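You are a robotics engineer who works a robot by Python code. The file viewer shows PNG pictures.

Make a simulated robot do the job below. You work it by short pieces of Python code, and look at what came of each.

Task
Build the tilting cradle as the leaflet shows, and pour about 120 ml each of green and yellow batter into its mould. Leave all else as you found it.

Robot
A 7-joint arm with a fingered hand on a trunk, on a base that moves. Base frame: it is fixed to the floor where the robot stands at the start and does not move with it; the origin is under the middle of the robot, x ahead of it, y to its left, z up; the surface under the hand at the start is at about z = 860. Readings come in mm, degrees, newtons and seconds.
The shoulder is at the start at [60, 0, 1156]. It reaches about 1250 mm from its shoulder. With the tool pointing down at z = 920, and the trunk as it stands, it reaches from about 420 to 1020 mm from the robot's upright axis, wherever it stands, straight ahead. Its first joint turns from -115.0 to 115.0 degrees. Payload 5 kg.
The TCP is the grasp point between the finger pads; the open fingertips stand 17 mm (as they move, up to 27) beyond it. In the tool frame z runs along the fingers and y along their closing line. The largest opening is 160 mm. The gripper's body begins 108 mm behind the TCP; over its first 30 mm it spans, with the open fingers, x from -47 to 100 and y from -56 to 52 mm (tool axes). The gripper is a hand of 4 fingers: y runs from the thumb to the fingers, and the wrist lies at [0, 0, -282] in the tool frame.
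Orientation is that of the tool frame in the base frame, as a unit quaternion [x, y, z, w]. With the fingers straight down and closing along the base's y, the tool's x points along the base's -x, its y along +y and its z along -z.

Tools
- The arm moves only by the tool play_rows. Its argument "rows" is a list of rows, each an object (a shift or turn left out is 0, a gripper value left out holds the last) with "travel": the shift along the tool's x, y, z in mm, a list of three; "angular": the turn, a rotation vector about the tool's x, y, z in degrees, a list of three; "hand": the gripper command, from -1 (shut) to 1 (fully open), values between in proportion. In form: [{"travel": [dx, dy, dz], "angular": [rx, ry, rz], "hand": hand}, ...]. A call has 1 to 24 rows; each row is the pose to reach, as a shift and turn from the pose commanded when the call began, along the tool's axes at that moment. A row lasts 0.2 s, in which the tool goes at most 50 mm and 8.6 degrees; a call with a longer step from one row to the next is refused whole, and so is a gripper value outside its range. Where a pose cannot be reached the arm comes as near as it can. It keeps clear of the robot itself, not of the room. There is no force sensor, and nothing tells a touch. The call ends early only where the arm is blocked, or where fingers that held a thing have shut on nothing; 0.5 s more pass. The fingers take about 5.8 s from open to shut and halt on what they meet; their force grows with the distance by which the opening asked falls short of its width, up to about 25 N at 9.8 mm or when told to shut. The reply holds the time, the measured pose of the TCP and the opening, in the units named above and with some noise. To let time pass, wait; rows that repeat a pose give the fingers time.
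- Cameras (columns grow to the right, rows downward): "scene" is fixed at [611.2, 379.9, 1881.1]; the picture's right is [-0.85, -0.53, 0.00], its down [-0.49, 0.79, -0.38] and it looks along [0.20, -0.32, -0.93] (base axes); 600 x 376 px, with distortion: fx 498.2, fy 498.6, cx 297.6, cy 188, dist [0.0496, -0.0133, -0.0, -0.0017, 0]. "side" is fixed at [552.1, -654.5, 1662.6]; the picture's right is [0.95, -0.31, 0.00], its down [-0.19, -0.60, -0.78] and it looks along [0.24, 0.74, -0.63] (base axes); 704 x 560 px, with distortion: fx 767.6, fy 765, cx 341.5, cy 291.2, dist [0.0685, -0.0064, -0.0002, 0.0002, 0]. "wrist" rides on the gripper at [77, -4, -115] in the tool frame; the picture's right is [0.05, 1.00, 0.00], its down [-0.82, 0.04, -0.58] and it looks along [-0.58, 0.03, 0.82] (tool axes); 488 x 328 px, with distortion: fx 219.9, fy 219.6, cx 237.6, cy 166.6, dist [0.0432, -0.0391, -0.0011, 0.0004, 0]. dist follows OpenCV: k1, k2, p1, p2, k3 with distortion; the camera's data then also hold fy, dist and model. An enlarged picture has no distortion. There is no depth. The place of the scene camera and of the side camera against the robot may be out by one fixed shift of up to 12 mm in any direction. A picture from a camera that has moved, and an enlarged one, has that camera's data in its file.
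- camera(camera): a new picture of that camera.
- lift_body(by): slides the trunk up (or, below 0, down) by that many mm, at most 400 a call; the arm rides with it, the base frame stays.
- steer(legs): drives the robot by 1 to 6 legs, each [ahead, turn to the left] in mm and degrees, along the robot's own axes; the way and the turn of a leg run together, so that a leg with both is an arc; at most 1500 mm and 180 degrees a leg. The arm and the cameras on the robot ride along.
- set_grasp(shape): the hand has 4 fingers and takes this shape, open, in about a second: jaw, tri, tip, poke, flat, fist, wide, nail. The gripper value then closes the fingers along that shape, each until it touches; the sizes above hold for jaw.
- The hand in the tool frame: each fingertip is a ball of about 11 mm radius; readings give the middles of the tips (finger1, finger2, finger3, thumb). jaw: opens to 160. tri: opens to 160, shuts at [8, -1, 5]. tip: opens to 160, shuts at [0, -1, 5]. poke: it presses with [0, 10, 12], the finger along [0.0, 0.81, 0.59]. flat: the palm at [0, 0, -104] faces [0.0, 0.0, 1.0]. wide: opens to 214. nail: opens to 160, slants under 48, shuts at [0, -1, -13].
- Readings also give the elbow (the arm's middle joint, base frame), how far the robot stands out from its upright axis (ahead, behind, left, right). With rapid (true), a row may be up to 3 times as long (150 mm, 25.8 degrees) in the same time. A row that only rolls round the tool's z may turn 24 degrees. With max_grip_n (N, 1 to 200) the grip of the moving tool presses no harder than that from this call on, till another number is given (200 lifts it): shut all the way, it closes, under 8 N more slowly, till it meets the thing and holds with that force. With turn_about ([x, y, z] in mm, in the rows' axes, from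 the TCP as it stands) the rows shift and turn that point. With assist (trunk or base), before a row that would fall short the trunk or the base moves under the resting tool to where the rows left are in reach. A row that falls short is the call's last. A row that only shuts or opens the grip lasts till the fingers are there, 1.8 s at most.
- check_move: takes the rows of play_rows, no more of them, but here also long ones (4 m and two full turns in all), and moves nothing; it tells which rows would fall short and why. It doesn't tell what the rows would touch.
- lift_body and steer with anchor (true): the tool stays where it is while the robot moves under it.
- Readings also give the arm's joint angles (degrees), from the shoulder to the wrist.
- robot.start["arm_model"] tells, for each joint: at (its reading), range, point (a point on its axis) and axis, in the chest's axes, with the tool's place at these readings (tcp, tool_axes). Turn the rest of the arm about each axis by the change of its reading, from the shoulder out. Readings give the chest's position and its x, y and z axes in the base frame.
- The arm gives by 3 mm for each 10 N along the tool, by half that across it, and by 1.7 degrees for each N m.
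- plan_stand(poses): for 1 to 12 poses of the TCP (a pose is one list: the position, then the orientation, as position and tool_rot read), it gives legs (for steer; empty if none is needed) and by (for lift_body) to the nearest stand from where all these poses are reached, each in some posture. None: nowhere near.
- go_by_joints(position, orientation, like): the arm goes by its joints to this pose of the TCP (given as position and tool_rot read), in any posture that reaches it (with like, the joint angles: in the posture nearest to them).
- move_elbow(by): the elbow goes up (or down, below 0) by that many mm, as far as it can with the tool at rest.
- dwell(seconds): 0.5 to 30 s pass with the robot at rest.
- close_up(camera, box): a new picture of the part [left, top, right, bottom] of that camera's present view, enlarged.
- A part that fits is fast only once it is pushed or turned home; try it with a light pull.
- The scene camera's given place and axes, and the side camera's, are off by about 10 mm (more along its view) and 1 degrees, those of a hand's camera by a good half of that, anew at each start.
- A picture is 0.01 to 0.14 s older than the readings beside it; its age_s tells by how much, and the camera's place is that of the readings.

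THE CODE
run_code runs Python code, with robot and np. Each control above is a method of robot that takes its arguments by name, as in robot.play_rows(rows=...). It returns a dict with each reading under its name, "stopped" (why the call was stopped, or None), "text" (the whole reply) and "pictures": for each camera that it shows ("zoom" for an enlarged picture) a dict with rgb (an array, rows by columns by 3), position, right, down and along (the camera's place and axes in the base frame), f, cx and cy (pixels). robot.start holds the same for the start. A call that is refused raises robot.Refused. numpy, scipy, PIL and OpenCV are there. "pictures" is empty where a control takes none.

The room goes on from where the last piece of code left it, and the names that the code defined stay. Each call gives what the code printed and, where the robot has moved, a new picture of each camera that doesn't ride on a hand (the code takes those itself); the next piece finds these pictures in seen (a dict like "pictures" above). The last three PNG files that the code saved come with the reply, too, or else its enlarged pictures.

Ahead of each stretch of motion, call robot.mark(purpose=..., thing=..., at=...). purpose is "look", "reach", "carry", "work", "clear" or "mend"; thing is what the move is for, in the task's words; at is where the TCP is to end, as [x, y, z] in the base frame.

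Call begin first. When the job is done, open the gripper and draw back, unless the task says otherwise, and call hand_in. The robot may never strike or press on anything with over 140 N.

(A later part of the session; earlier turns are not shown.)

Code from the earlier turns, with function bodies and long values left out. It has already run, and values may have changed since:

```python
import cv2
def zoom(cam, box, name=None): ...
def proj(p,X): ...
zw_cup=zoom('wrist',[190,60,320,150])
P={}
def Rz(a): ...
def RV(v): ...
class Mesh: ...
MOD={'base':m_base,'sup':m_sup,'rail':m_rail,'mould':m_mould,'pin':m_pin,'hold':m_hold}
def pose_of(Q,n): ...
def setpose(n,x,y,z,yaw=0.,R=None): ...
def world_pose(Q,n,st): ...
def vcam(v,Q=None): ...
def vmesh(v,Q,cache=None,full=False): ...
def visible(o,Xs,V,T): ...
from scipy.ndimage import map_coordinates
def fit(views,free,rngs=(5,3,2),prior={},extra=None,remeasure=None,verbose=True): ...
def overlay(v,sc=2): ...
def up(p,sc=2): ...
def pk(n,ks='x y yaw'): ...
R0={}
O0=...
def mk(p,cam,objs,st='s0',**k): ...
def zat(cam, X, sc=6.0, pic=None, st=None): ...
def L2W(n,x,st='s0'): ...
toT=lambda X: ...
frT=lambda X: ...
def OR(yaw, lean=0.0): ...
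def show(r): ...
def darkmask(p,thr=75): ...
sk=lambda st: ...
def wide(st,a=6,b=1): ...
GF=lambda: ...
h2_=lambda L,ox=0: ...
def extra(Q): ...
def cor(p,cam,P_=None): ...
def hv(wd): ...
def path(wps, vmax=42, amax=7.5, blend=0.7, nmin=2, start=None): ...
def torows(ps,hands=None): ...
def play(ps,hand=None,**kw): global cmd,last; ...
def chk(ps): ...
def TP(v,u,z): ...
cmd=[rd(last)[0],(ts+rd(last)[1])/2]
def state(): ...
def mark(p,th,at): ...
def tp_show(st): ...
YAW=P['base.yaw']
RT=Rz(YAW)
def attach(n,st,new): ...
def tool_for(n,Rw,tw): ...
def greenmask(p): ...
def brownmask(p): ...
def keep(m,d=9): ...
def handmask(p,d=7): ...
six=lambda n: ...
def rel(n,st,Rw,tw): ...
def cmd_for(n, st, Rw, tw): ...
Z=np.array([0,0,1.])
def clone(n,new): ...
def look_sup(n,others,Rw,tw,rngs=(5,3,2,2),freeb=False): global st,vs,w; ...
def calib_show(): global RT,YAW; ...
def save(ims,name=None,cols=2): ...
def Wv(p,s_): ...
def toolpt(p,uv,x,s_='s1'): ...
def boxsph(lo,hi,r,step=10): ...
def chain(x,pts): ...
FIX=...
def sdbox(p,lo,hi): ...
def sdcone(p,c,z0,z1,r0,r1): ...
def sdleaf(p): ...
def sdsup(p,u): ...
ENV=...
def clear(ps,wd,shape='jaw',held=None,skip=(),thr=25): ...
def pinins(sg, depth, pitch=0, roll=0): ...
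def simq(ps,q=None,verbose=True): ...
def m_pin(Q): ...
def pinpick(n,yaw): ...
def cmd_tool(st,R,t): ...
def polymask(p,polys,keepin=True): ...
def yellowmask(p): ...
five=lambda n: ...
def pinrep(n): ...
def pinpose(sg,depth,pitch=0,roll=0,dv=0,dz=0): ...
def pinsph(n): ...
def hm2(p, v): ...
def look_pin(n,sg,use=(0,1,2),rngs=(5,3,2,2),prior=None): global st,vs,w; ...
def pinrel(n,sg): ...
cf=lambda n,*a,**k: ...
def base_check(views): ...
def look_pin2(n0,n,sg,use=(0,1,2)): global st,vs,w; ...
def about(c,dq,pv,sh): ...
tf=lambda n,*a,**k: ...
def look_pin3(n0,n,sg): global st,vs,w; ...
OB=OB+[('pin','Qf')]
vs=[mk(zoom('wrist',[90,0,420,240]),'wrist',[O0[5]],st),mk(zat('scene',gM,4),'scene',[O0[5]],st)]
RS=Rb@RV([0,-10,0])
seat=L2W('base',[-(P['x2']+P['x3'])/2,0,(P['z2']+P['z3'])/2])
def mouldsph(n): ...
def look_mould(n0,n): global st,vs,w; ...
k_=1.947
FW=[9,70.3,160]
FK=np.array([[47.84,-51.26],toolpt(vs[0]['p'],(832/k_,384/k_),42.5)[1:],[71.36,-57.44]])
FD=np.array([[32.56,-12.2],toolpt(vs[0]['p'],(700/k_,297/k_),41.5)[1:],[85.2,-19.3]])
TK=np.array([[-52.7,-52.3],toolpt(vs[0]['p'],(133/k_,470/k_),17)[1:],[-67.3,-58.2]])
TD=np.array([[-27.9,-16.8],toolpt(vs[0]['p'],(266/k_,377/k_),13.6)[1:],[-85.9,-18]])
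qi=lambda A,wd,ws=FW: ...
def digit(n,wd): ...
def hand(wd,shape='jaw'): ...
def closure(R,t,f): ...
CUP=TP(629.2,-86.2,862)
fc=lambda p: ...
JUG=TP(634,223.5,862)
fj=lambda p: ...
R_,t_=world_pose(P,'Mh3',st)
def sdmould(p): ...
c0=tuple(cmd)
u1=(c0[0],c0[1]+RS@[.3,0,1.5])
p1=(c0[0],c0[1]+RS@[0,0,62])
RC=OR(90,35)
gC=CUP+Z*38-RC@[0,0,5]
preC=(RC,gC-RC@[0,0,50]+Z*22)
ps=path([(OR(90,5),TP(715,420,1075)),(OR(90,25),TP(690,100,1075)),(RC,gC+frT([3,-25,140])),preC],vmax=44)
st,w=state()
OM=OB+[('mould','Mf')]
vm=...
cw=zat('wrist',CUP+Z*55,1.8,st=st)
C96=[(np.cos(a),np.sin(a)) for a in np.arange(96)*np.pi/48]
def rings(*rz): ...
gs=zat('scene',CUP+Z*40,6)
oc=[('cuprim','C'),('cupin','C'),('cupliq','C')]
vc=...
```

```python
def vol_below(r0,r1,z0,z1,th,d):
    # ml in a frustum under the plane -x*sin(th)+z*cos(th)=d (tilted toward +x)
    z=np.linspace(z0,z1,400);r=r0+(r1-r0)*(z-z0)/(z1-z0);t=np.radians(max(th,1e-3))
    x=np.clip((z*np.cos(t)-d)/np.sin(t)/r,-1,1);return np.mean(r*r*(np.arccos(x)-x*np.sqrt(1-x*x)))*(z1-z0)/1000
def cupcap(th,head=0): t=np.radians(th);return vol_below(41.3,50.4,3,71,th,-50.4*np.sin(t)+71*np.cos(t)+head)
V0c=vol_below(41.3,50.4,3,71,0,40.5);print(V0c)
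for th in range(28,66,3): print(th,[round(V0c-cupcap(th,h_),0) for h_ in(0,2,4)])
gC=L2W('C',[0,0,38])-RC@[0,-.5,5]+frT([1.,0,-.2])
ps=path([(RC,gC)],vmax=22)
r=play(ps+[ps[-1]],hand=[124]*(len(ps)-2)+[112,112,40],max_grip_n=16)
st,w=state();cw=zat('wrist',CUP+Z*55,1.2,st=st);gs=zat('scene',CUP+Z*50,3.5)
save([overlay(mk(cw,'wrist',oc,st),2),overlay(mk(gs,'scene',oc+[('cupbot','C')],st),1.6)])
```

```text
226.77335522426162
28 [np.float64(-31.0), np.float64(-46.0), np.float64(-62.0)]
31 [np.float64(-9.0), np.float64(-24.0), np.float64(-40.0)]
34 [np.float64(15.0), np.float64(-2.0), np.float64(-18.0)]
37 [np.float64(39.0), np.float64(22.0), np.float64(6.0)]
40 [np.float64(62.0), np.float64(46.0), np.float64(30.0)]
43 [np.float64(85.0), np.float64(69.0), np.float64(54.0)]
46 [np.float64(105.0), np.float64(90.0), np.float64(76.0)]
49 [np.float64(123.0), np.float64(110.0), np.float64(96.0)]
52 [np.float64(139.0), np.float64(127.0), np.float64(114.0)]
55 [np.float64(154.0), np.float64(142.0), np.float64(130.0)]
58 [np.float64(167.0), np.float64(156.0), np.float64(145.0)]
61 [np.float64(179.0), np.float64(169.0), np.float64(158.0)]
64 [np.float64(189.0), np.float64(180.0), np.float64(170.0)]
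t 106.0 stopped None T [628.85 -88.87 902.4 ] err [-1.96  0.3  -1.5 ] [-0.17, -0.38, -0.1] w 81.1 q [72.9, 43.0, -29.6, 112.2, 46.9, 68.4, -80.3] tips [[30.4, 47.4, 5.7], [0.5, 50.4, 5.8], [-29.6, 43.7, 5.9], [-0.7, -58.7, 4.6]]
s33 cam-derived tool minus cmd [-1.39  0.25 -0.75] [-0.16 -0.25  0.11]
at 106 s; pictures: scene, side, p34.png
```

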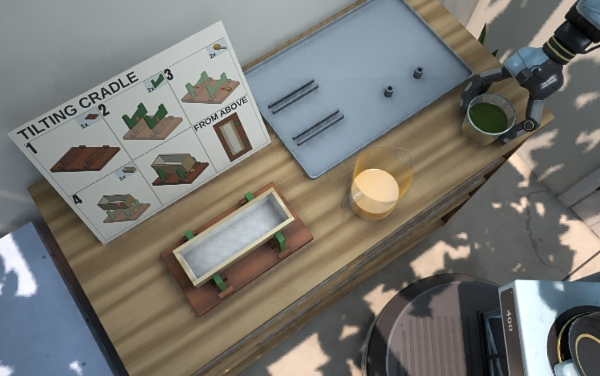

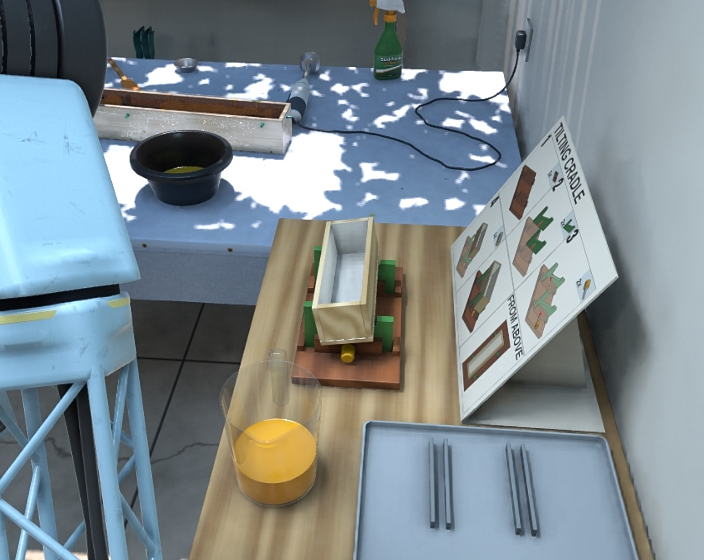

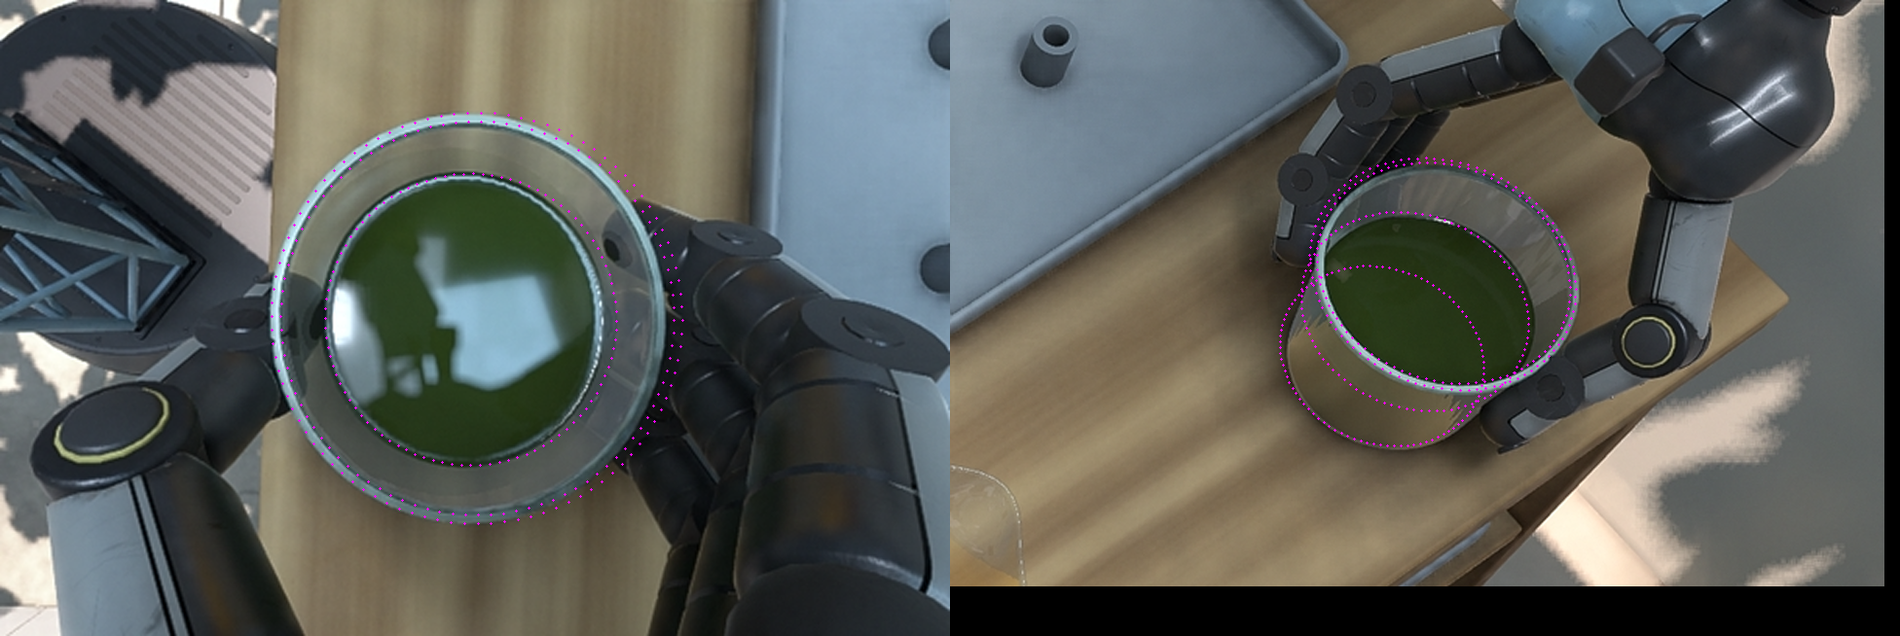

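```python
cC=tuple(cmd);attach('C',st,'Ch');P['Ch.y']-=2.2
mark('carry','cup of green batter',TP(701,480,1070))
r=play([cC]+path([(cC[0],cC[1]+frT([6,3,30]))],vmax=14),hand=40,max_grip_n=8)
st,w=state();och=[(k,'Ch') for k,n in oc];c_=L2W('Ch',[0,0,55],st)
vs=[mk(zat('wrist',c_,1.2,st=st),'wrist',och,st),mk(zat('scene',c_,3.5),'scene',och+[('cupbot','Ch')],st)]
save([overlay(vs[0],2),overlay(vs[1],1.6)])
```

```text
t 107.6 stopped None T [634.89 -85.7  935.  ] err [-1.92  0.48  1.1 ] [0.14, 0.28, -0.09] w 82.4 q [71.8, 40.4, -30.4, 111.7, 45.2, 70.6, -77.2] tips [[30.1, 47.3, 7.7], [0.1, 51.7, 5.9], [-30.1, 43.8, 7.8], [0.5, -58.7, 4.2]]
s34 cam-derived tool minus cmd [-0.72  0.21  0.23] [ 0.03  0.1  -0.07]
at 108 s; pictures: scene, side, p35.png
```

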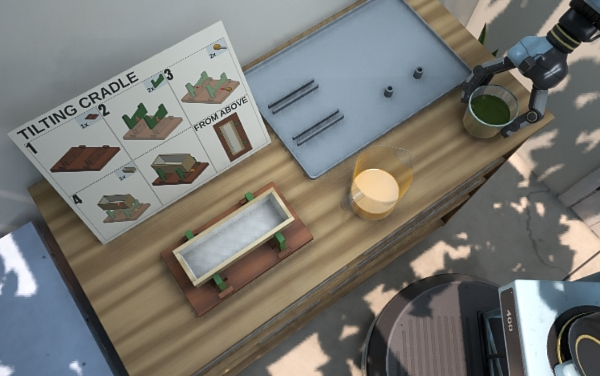

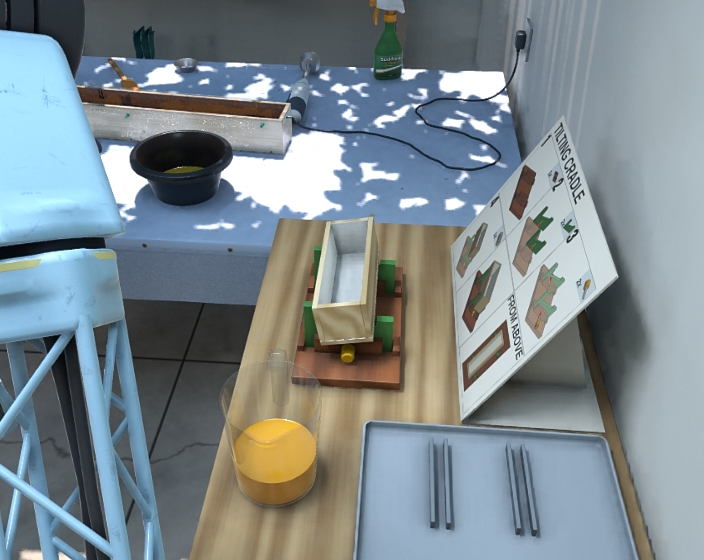

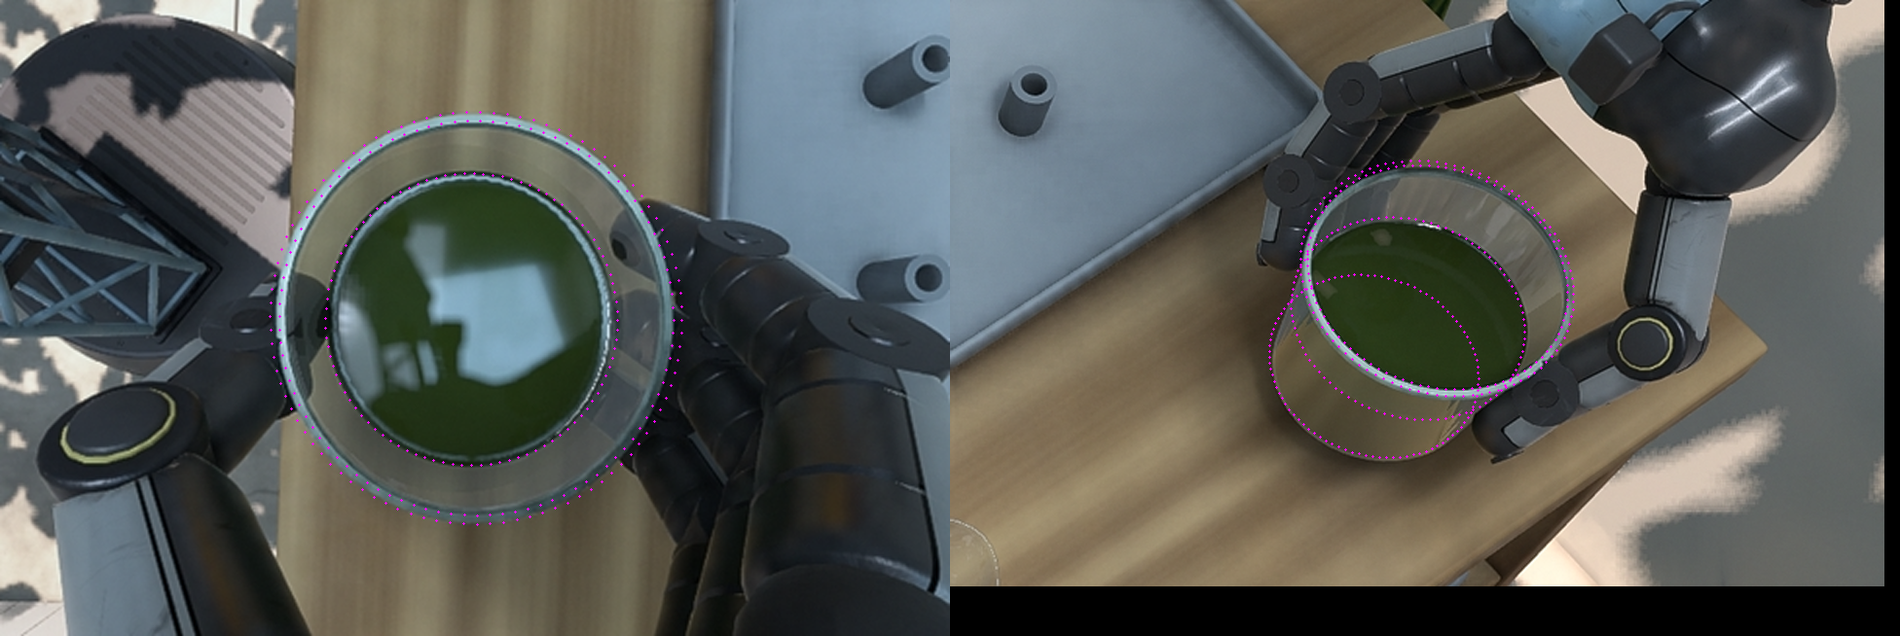

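```python
def rings(*rz,ov=0.):
    m=Mesh()
    for r_,z_ in rz: m.loop([(r_*a,r_*b*(1-ov/100),z_) for a,b in C96])
    m.T.append((0,0,0));return m
for k_,f_ in {'hrim':lambda Q:(Q['cR'],Q['cH']),'hin':lambda Q:(Q['cRi'],Q['cH']+.7),'hbot':lambda Q:(Q['cR0'],.5)}.items(): MOD[k_]=(lambda f:lambda Q:rings(f(Q),ov=Q['ov']))(f_)
R0['Ch']=R0['Ch']@Rz(90);P['ov']=2.5;P['Ch.z']+=1.2;P['Ch.x']-=.8
och=[('hrim','Ch'),('hin','Ch')];vs[0]['objs']=och;vs[1]['objs']=och
vb=mk(vs[1]['p'],'scene',[('hbot','Ch')],st);vb['mask']=polymask(vb['p'],[[(190,225),(225,235),(270,275),(330,275),(330,320),(190,320)]])
fit(vs+[vb],five('Ch')+['ov']+sk(st)[:3],rngs=(3,2,2))
Rh,th_=pose_of(P,'Ch');print(th_,'cup axis in T',toT(cmd[0]@Rh[:,2]))
def conesph(n,r0,r1,H):
    R,t=pose_of(P,n);A=np.array([[(r0+(r1-r0)*k-1)*a,(r0+(r1-r0)*k-1)*b,1+(H-2)*k] for k in np.linspace(0,1,int(H/7)) for a,b in C96[::2]]);return np.c_[A@R.T+t,np.ones(len(A))]
HC=conesph('Ch',43,53,71.5)
MV,MU,_=toT(L2W('Mf',[0,0,52]));print(MV,MU)
def cuppose(th,zl,du=22):
    R=RT@Rz(90)@RV([0,th,0]);return tool_for('Ch',R,TP(MV,MU+du,zl)-R@[51.5,0,71])
zl=lambda th:np.interp(th,[0,15,25,33,42,52,60],[1080,1073,1062,1052,1040,1027,1017])
for th in(0,15,25,33,42,52,60): print(th,end=' ');clear([cuppose(th,zl(th))],90,held=HC)
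ps=path([(cmd[0],TP(690,-30,1030)),(cuppose(0,0)[0],TP(740,200,1075)),(cuppose(0,0)[0],TP(712,420,1070)),cuppose(15,zl(15))],vmax=30,amax=4,blend=1.2)
clear(ps,90,held=HC,skip=['cup'],thr=40);chk(ps+[cuppose(th,zl(th)) for th in(25,33,42,52)])
```

```text
views [(190, 0.24), (179, 0.22), (39, 0.31)]
Ch.x=-21.65(0.24); Ch.y=-3.48(0.30); Ch.z=36.56(0.29); Ch.rx=0.59(0.30); Ch.ry=-0.58(0.25); ov=2.67(0.28); s34:0=-0.83(0.18); s34:1=0.29(0.40); s34:2=-0.08(0.49)
[-21.65  -3.48  36.56] cup axis in T [ 0.01 -0.01  1.  ]
700.9273773575711 524.4615894018967
0 1 clearance [('held-mould', 12.8, 0)]
15 1 clearance [('held-mould', 14.2, 0)]
25 1 clearance [('held-mould', 9.8, 0)]
33 1 clearance [('held-mould', 6.6, 0)]
42 1 clearance [('held-mould', 3.8, 0)]
52 1 clearance [('held-mould', 2.6, 0)]
60 1 clearance [('held-mould', 2.1, 0)]
25 clearance [('held-mould', 14.2, 24), ('held-jug', 22.1, 11), ('held-table', 36.7, 0)]
24 every row is in reach
fingertips at the last pose, as now bent (base frame): [[892.0, 189.0, 1037.0], [886.0, 161.0, 1047.0], [867.0, 137.0, 1055.0], [783.0, 203.0, 1048.0]]
at 108 s; pictures: scene, side
```

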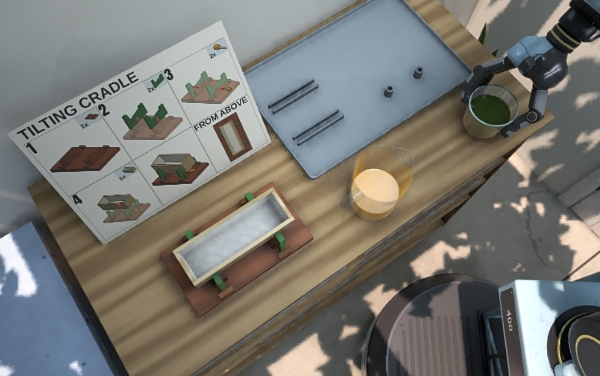

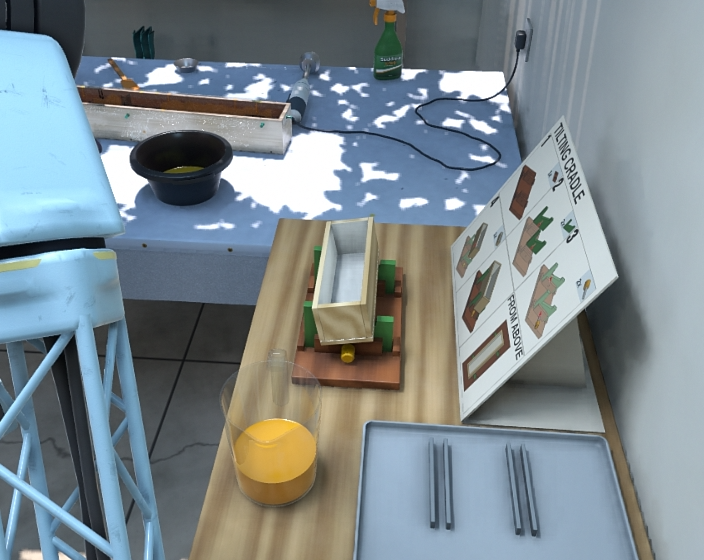

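```python
zl=lambda th:np.interp(th,[0,15,25,33,42,52,60],[1080,1072,1062,1054,1044,1032,1023])
ps=path([(cmd[0],TP(695,-30,1035)),(cuppose(0,0)[0],TP(748,200,1080)),(cuppose(0,0)[0],TP(712,420,1072)),cuppose(18,zl(18))],vmax=33,amax=4.5,blend=1.2)
clear(ps,90,held=HC,skip=['cup'],thr=40);play(ps)
st,w=state();c_=L2W('Ch',[0,0,40],st);och3=och+[('hbot','Ch')]
vs=[mk(w,'wrist',och+[('mould','Mf')],st),mk(zat('side',c_,2.6),'side',och3+[('mould','Mf')],st),mk(zat('scene',c_,2.4),'scene',och3+[('mould','Mf')],st)]
save([overlay(vs[0],2),overlay(vs[1],1.3),overlay(vs[2],1.6)])
```

```text
24 clearance [('held-mould', 12.0, 23), ('held-jug', 28.9, 10), ('held-table', 37.3, 0)]
t 112.9 stopped None T [ 704.31  486.47 1058.1 ] err [ 0.52  0.36 -0.49] [0.43, -0.15, -0.26] w 82.5 q [9.6, 20.7, -22.5, 113.7, 33.3, 44.3, -0.4] tips [[30.1, 47.3, 7.7], [0.1, 51.7, 5.9], [-30.1, 43.8, 7.8], [0.5, -58.7, 4.2]]
s35 cam-derived tool minus cmd [ 1.14 -0.37  0.59] [ 0.22 -0.26 -0.2 ]
at 113 s; pictures: scene, side, p36.png
```

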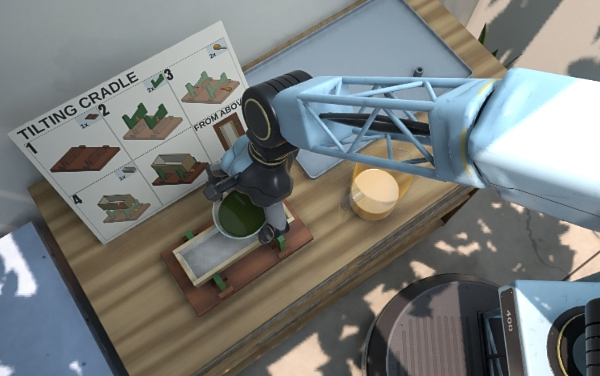

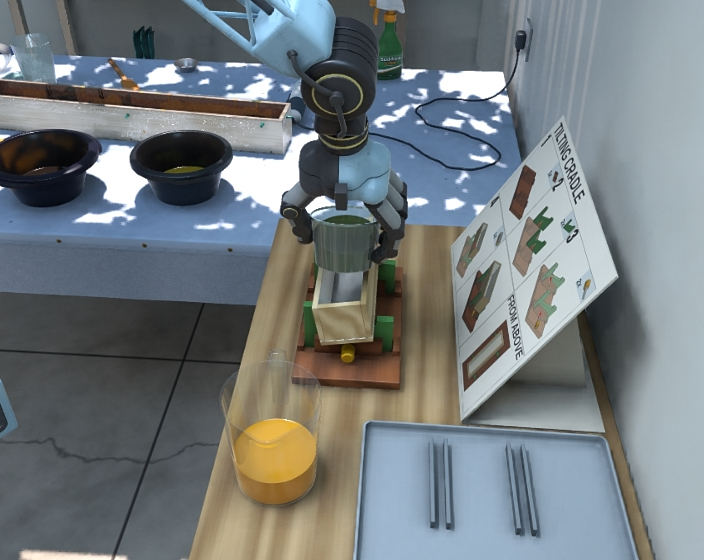

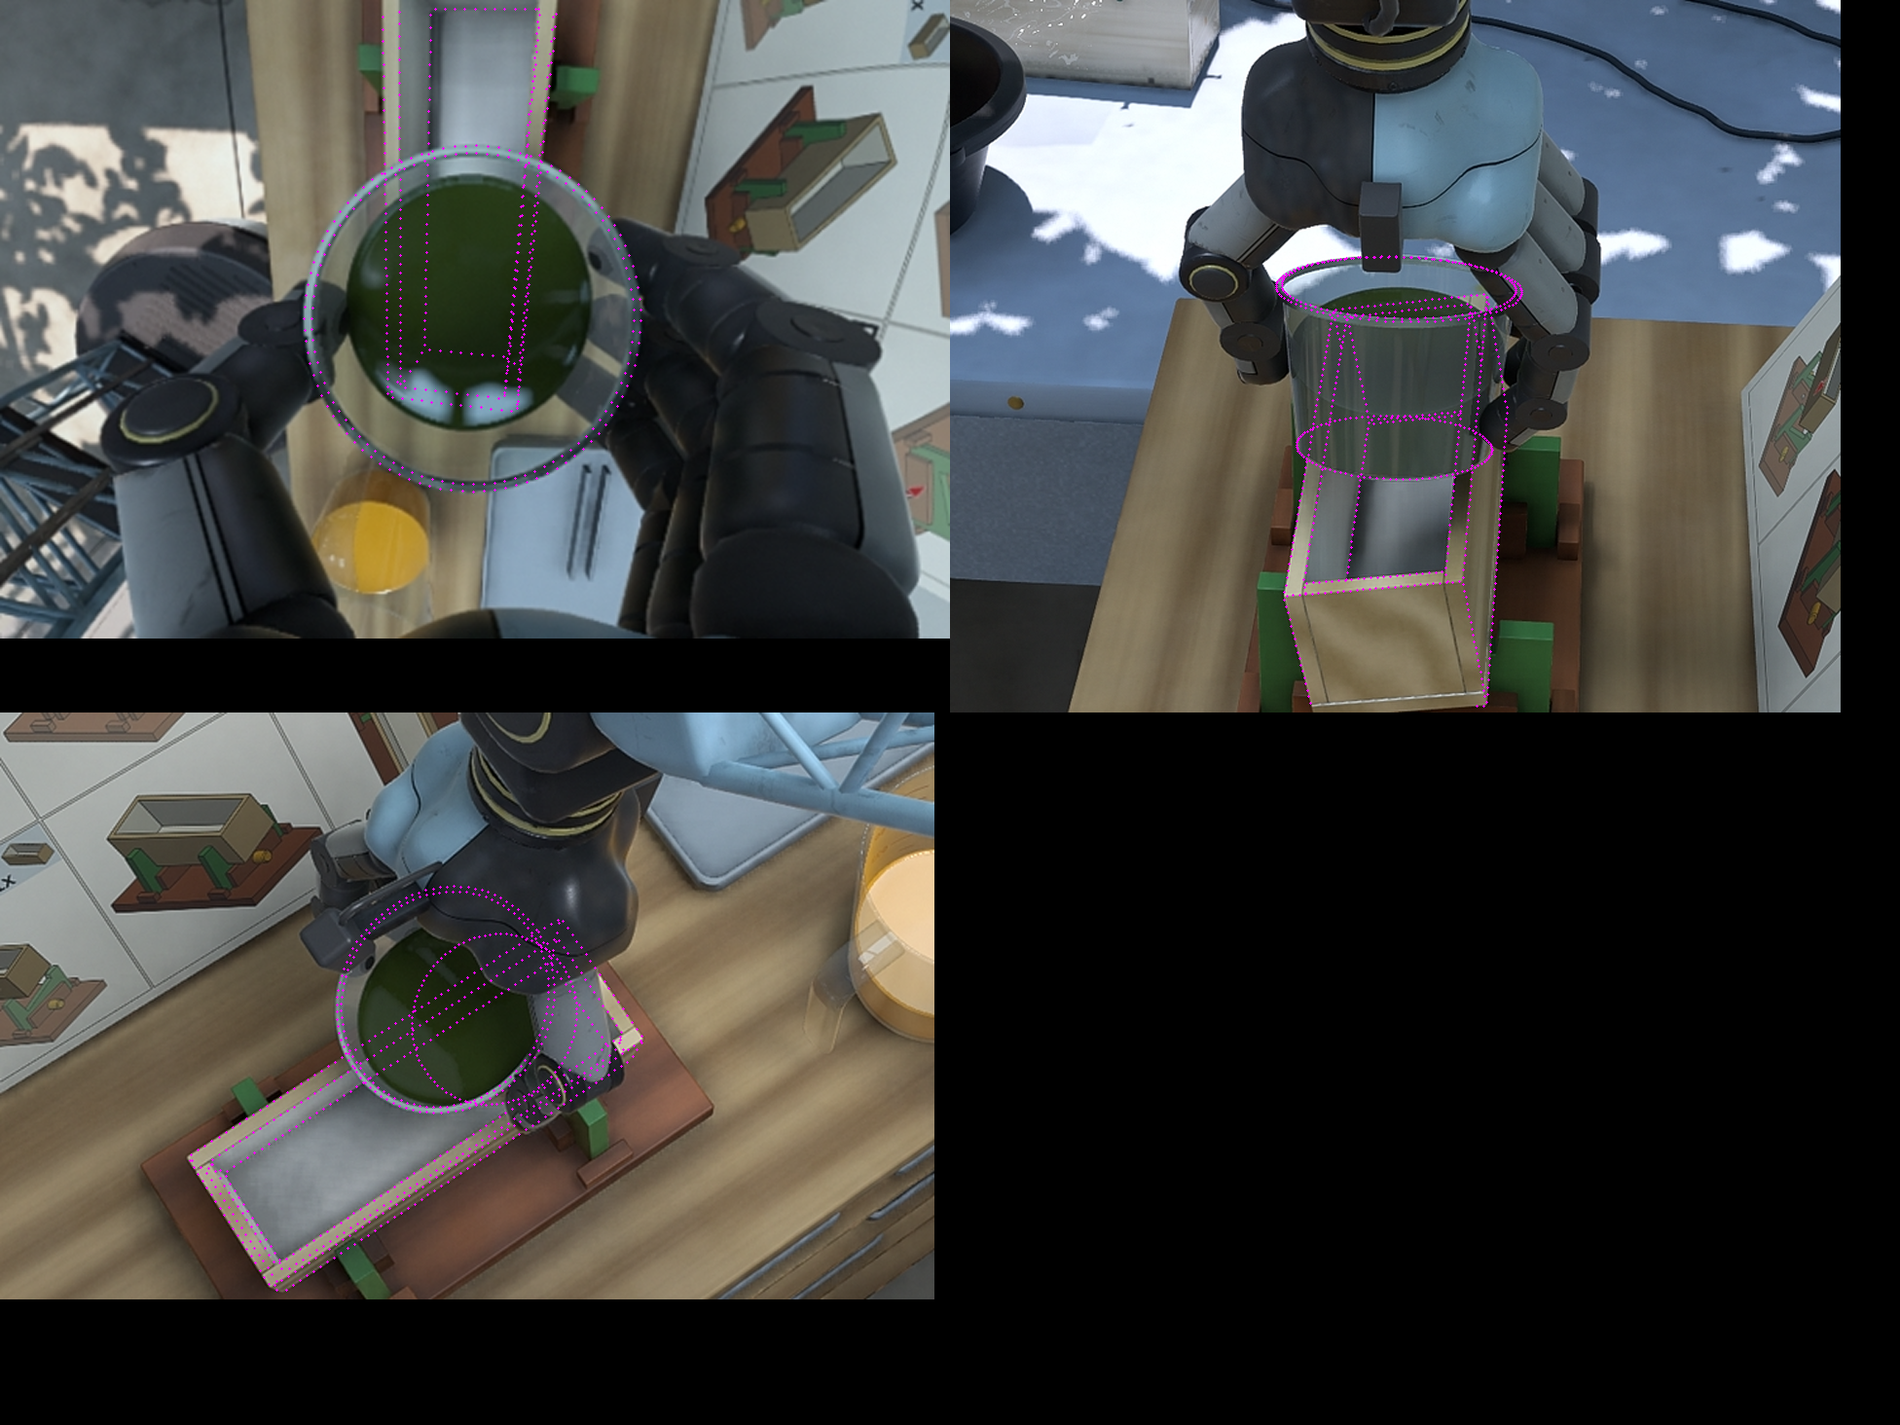

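```python
mark('work','green batter',cuppose(50,zl(50))[1])
ths=[20.5,24.5,28.5,31.5,33.5,35,36.5,38,39.5,41,42.5,44,45.2,46]
play([cuppose(t_,zl(t_)) for t_ in ths])
def liqline(V):
    a=P['mW']/2-P['mw'];b=P['mL']/2-P['mw2'];d=V*1000/(204*60.3);tn=np.tan(np.radians(10))
    return np.array([[x,y,P['mf']+d-x*tn] for x,y in[(-a,-b),(a,-b),(a,b),(-a,b)]])
def lvl_over(v,Vs=(100,120,140),sc=1.5):
    im=up(v['p'],sc);c=vcam(v);V_,E,T,C,own=vmesh(dict(v,objs=[('mould','Mf')]),P,full=True)
    for V,col in zip(Vs,[(0,255,255),(255,0,255),(255,60,0)]):
        q=L2W('Mf',liqline(V));pts=np.vstack([np.linspace(q[i],q[(i+1)%4],12 if i%2==0 else 36) for i in range(4)])
        pts=pts[visible(c['position'],pts,V_,T)]
        for x,y in (proj(c,pts)+.5)*sc-.5: cv2.circle(im,(int(round(x)),int(round(y))),1,col,-1)
    return im
st,w=state()
vs=[mk(w,'wrist',[],st),mk(zat('side',L2W('Mf',[0,0,60]),3.5),'side',[],st),mk(zat('scene',L2W('Mf',[0,0,40]),2.6),'scene',[],st),mk(zoom('wrist',[170,0,320,100]),'wrist',[],st)]
save([up(w,2),lvl_over(vs[1],sc=1.2),lvl_over(vs[2],sc=1.6),lvl_over(vs[3],sc=2)])
```

```text
t 116.1 stopped None T [ 703.25  489.28 1058.8 ] err [-0.54  0.99  0.46] [0.02, -0.07, -0.26] w 82.5 q [-8.0, 29.4, -32.9, 102.5, 6.0, 58.1, 27.6] tips [[30.1, 47.3, 7.7], [0.1, 51.7, 5.9], [-30.1, 43.8, 7.8], [0.5, -58.7, 4.2]]
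s36 cam-derived tool minus cmd [-0.17  0.18 -1.22] [-0.05 -0.06 -0.26]
at 119 s; pictures: scene, side, p37.png
```

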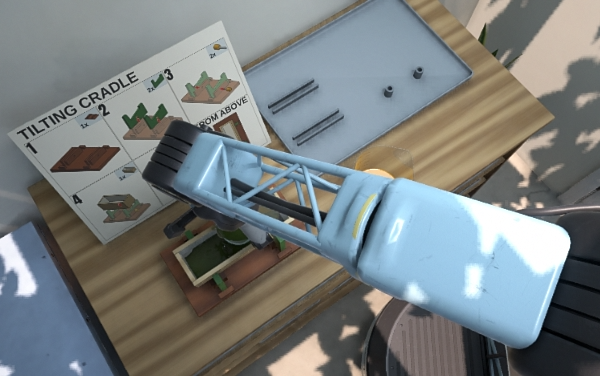

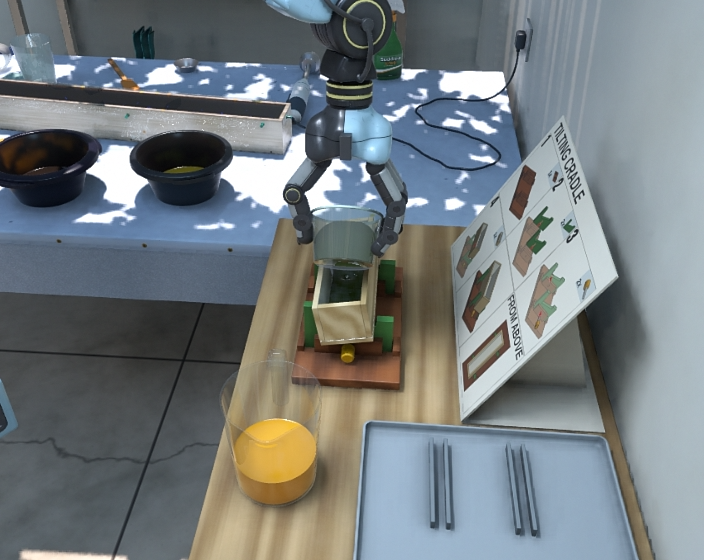

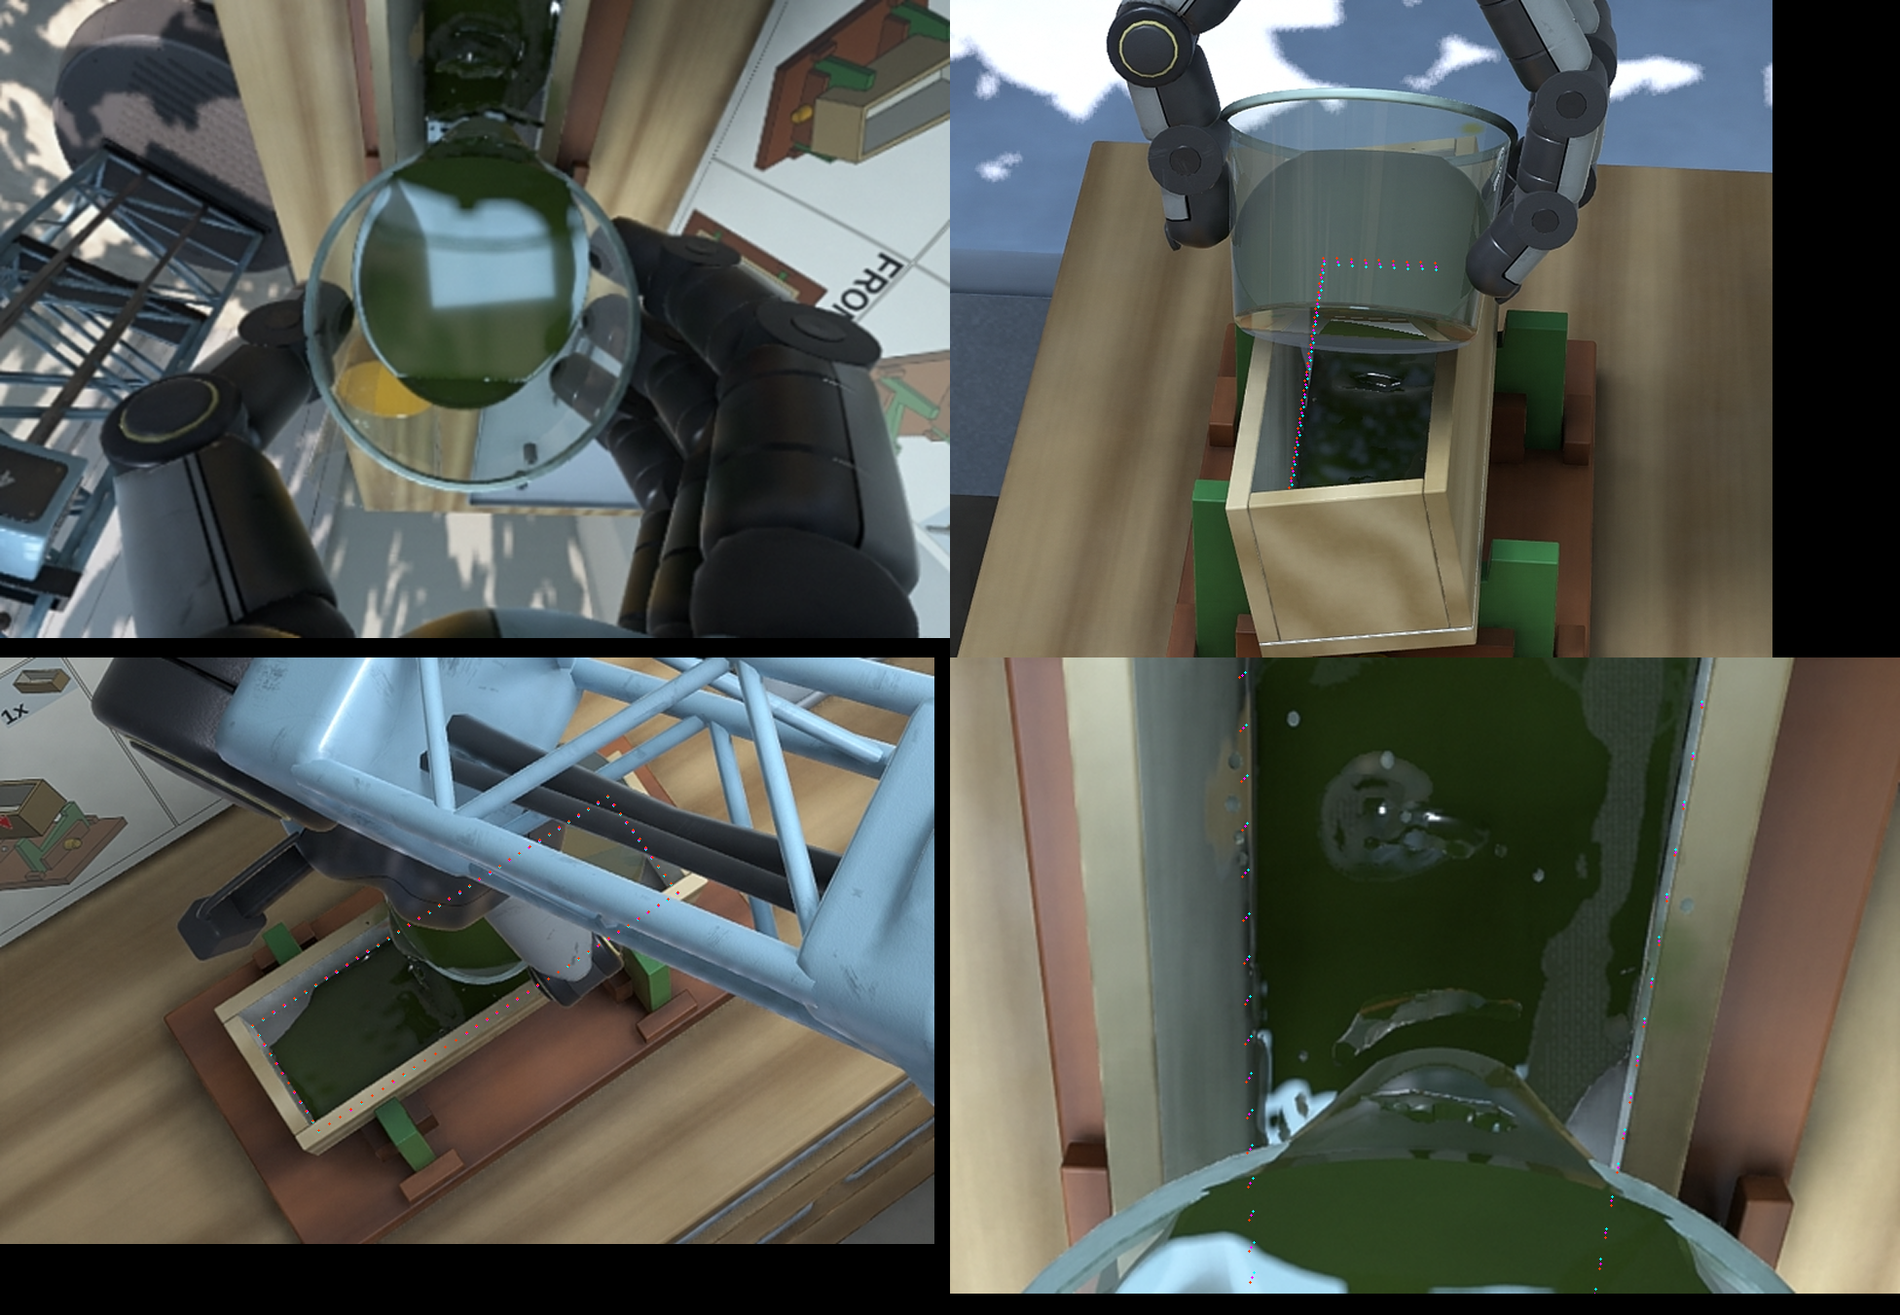

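```python
from scipy.optimize import brentq
def outline(n,st,geo,Vrem):
    r0,r1,z0,z1=geo;R,t=world_pose(P,n,st);upv=R.T@Z;th=np.degrees(np.arccos(upv[2]));az=np.arctan2(-upv[1],-upv[0])
    d=brentq(lambda d:vol_below(r0,r1,z0,z1,th,d)-Vrem,-100,200);s_,c_=np.sin(np.radians(th)),np.cos(np.radians(th));k=(r1-r0)/(z1-z0);pts=[]
    for a,b in C96:
        z=(d+(r0-k*z0)*a*s_)/(c_-k*a*s_);r_=r0+k*(z-z0)
        if z0<=z<=z1: pts.append([r_*a,r_*b,z])
    x=(z0*c_-d)/max(s_,1e-6)
    if abs(x)<r0: y=np.sqrt(r0*r0-x*x);pts+=[[x,yy,z0] for yy in np.linspace(-y,y,15)]
    return np.array(pts)@Rz(np.degrees(az)).T@R.T+t,th
def draw_out(v,n,geo,Vs,sc=2):
    im=up(v['p'],sc)
    for V,col in zip(Vs,[(0,255,255),(255,0,255),(255,60,0)]):
        pts,th=outline(n,v['st'],geo,V)
        for x,y in (proj(vcam(v),pts)+.5)*sc-.5: cv2.circle(im,(int(round(x)),int(round(y))),1,col,-1)
    print('tilt',round(th,2));return im
GC=(41.3,50.4,3,71)
v1=mk(zoom('wrist',[140,55,345,260]),'wrist',och,st);v2=mk(zoom('wrist',[190,160,300,234]),'wrist',och,st);v3=mk(zat('scene',L2W('Mf',[0,60,30]),5),'scene',[],st);v4=mk(zat('side',L2W('Ch',[0,0,10],st),6),'side',[],st)
Vs=[V0c-x for x in(80,100,120)]
save([draw_out(v1,'Ch',GC,Vs),draw_out(v2,'Ch',GC,Vs),lvl_over(v3,sc=1.6),draw_out(v4,'Ch',GC,Vs,1.2)])
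```

```text
tilt 46.05
tilt 46.05
tilt 46.05
at 124 s; pictures: p38.png
```

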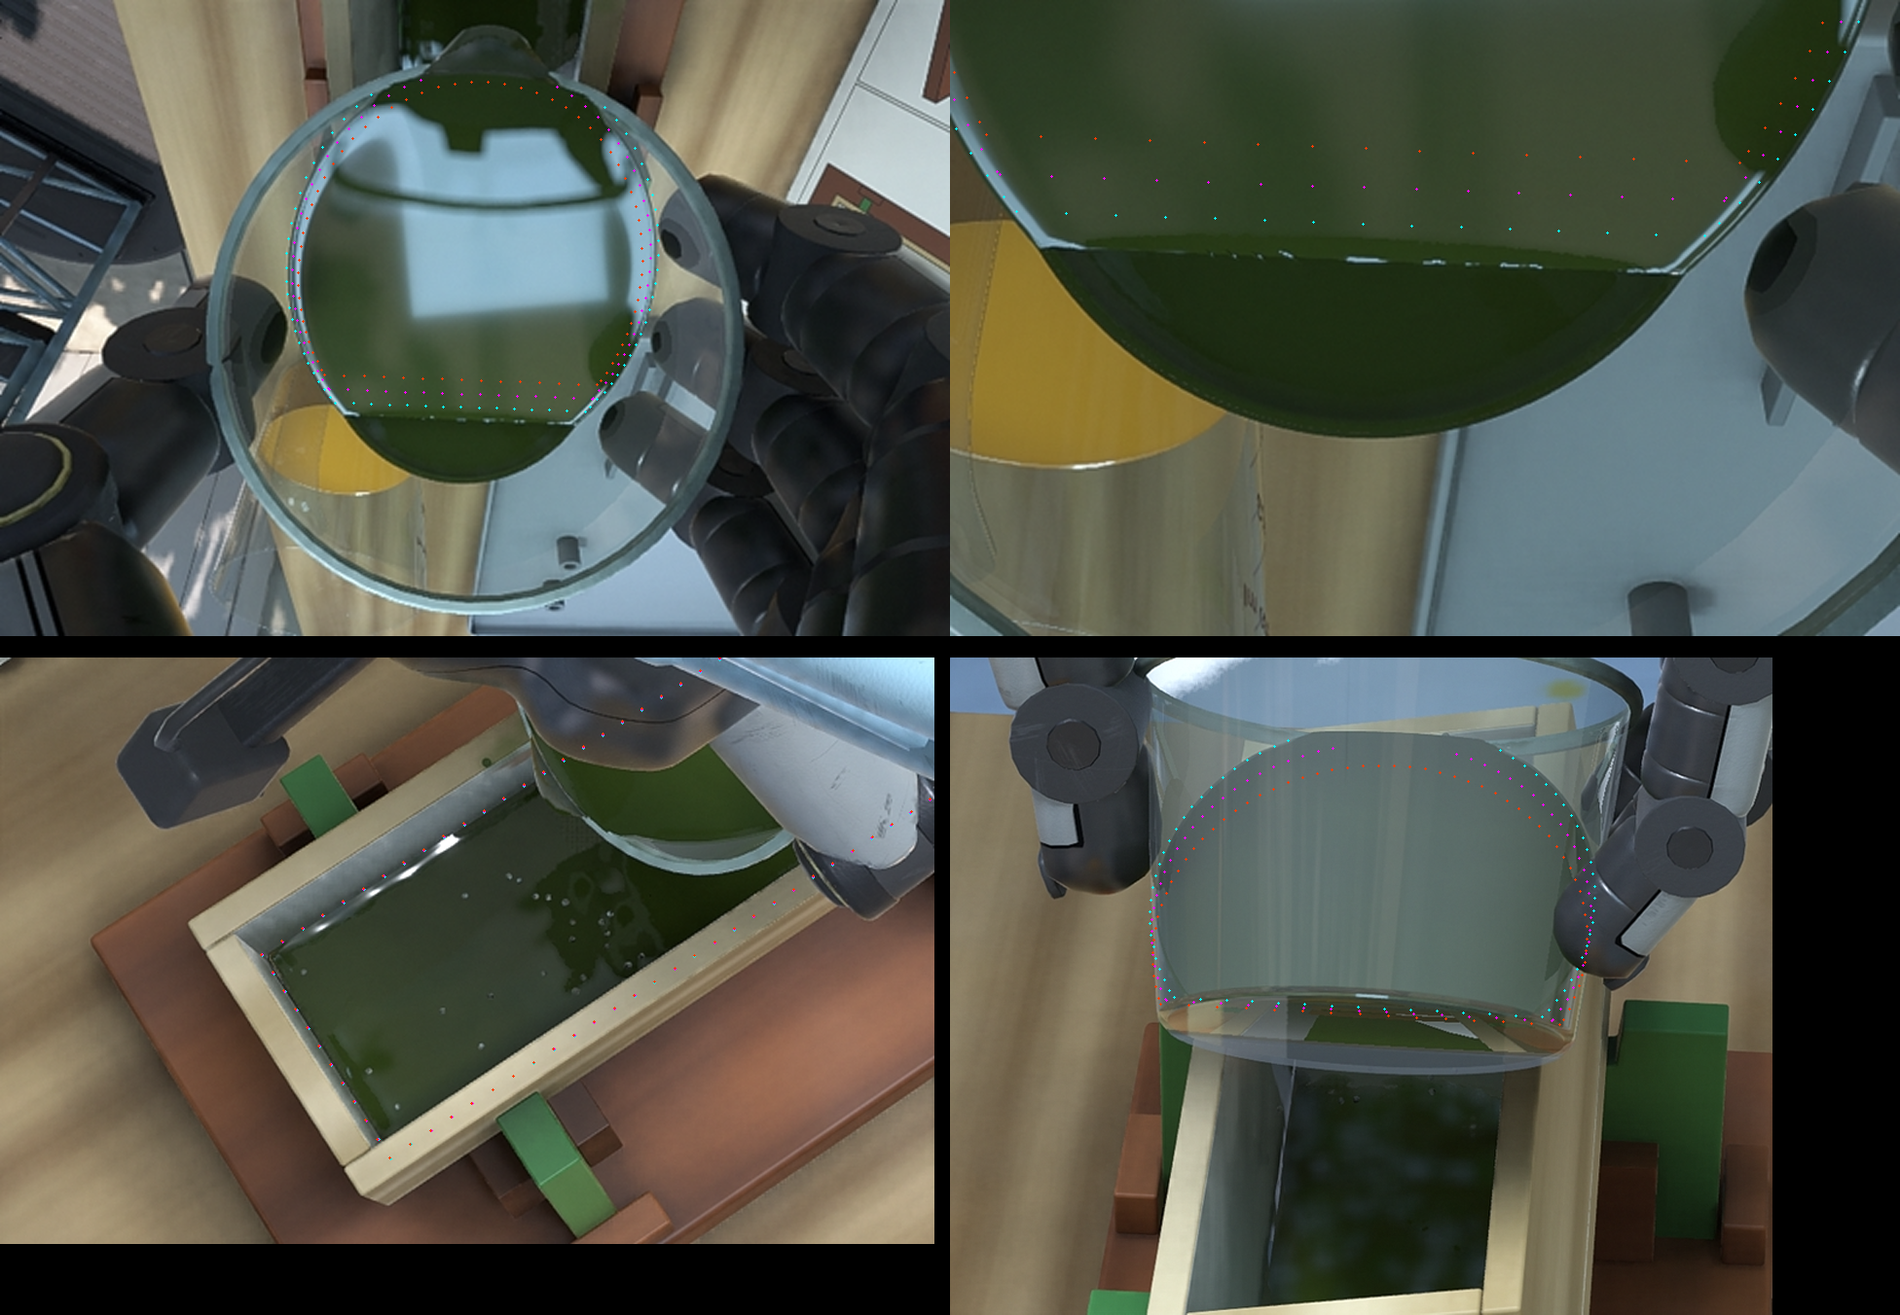

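```python
def wet_est(v,n,geo,zs,V0):
    r0,r1,z0,z1=geo;c=vcam(v);R,t=world_pose(P,n,v['st']);th=np.degrees(np.arccos((R.T@Z)[2]));out=[]
    for z in zs:
        r_=r0+(r1-r0)*(z-z0)/(z1-z0);an=np.radians(np.arange(-80,80.1,.25));q=proj(c,np.c_[r_*np.cos(an),r_*np.sin(an)*(1-P['ov']/100),np.full(len(an),z)]@R.T+t)
        g=np.stack([map_coordinates(v['p']['rgb'][...,k].astype(float),[q[:,1],q[:,0]],order=1) for k in range(3)],1)
        wet=np.where((g[:,0]<52)&(g[:,1]>g[:,2]*1.25))[0]
        if len(wet)<3: continue
        hf=(an[wet[-1]]-an[wet[0]])/2;d=-r_*np.cos(hf)*np.sin(np.radians(th))+z*np.cos(np.radians(th))
        out.append((z,round(np.degrees(hf),1),round(V0-vol_below(*geo,th,d),1)))
    return [tuple(map(float,o)) for o in out]
print('before',wet_est(mk(w,'wrist',[],st),'Ch',GC,(68,66,64),V0c),wet_est(v1,'Ch',GC,(68,66,64),V0c))
play([cuppose(t_,zl(t_)) for t_ in(46.8,47.8,48.8,49.8,50.6,51)])
st,w=state()
v1=mk(zoom('wrist',[140,55,345,260]),'wrist',och,st)
print('now',wet_est(v1,'Ch',GC,(68,66,64),V0c))
save([draw_out(v1,'Ch',GC,Vs)])
```

```text
before [(68.0, 33.9, 73.6), (66.0, 33.4, 84.1), (64.0, 33.6, 92.4)] [(68.0, 26.9, 90.1), (66.0, 26.8, 99.1), (64.0, 25.8, 109.5)]
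t 128.7 stopped None T [ 702.45  490.68 1057.  ] err [-1.34  0.5  -0.34] [-0.09, 0.1, -0.34] w 82.5 q [-9.9, 31.8, -34.0, 100.1, 3.1, 61.5, 30.4] tips [[30.1, 47.3, 7.7], [0.1, 51.7, 5.9], [-30.1, 43.8, 7.8], [0.5, -58.7, 4.2]]
s37 cam-derived tool minus cmd [-1.06  0.41  0.02] [-0.15  0.08 -0.21]
now [(68.0, 23.8, 123.8), (66.0, 13.4, 144.1), (64.0, 9.6, 152.8)]
tilt 51.15
at 130 s; pictures: scene, side, p39.png
```

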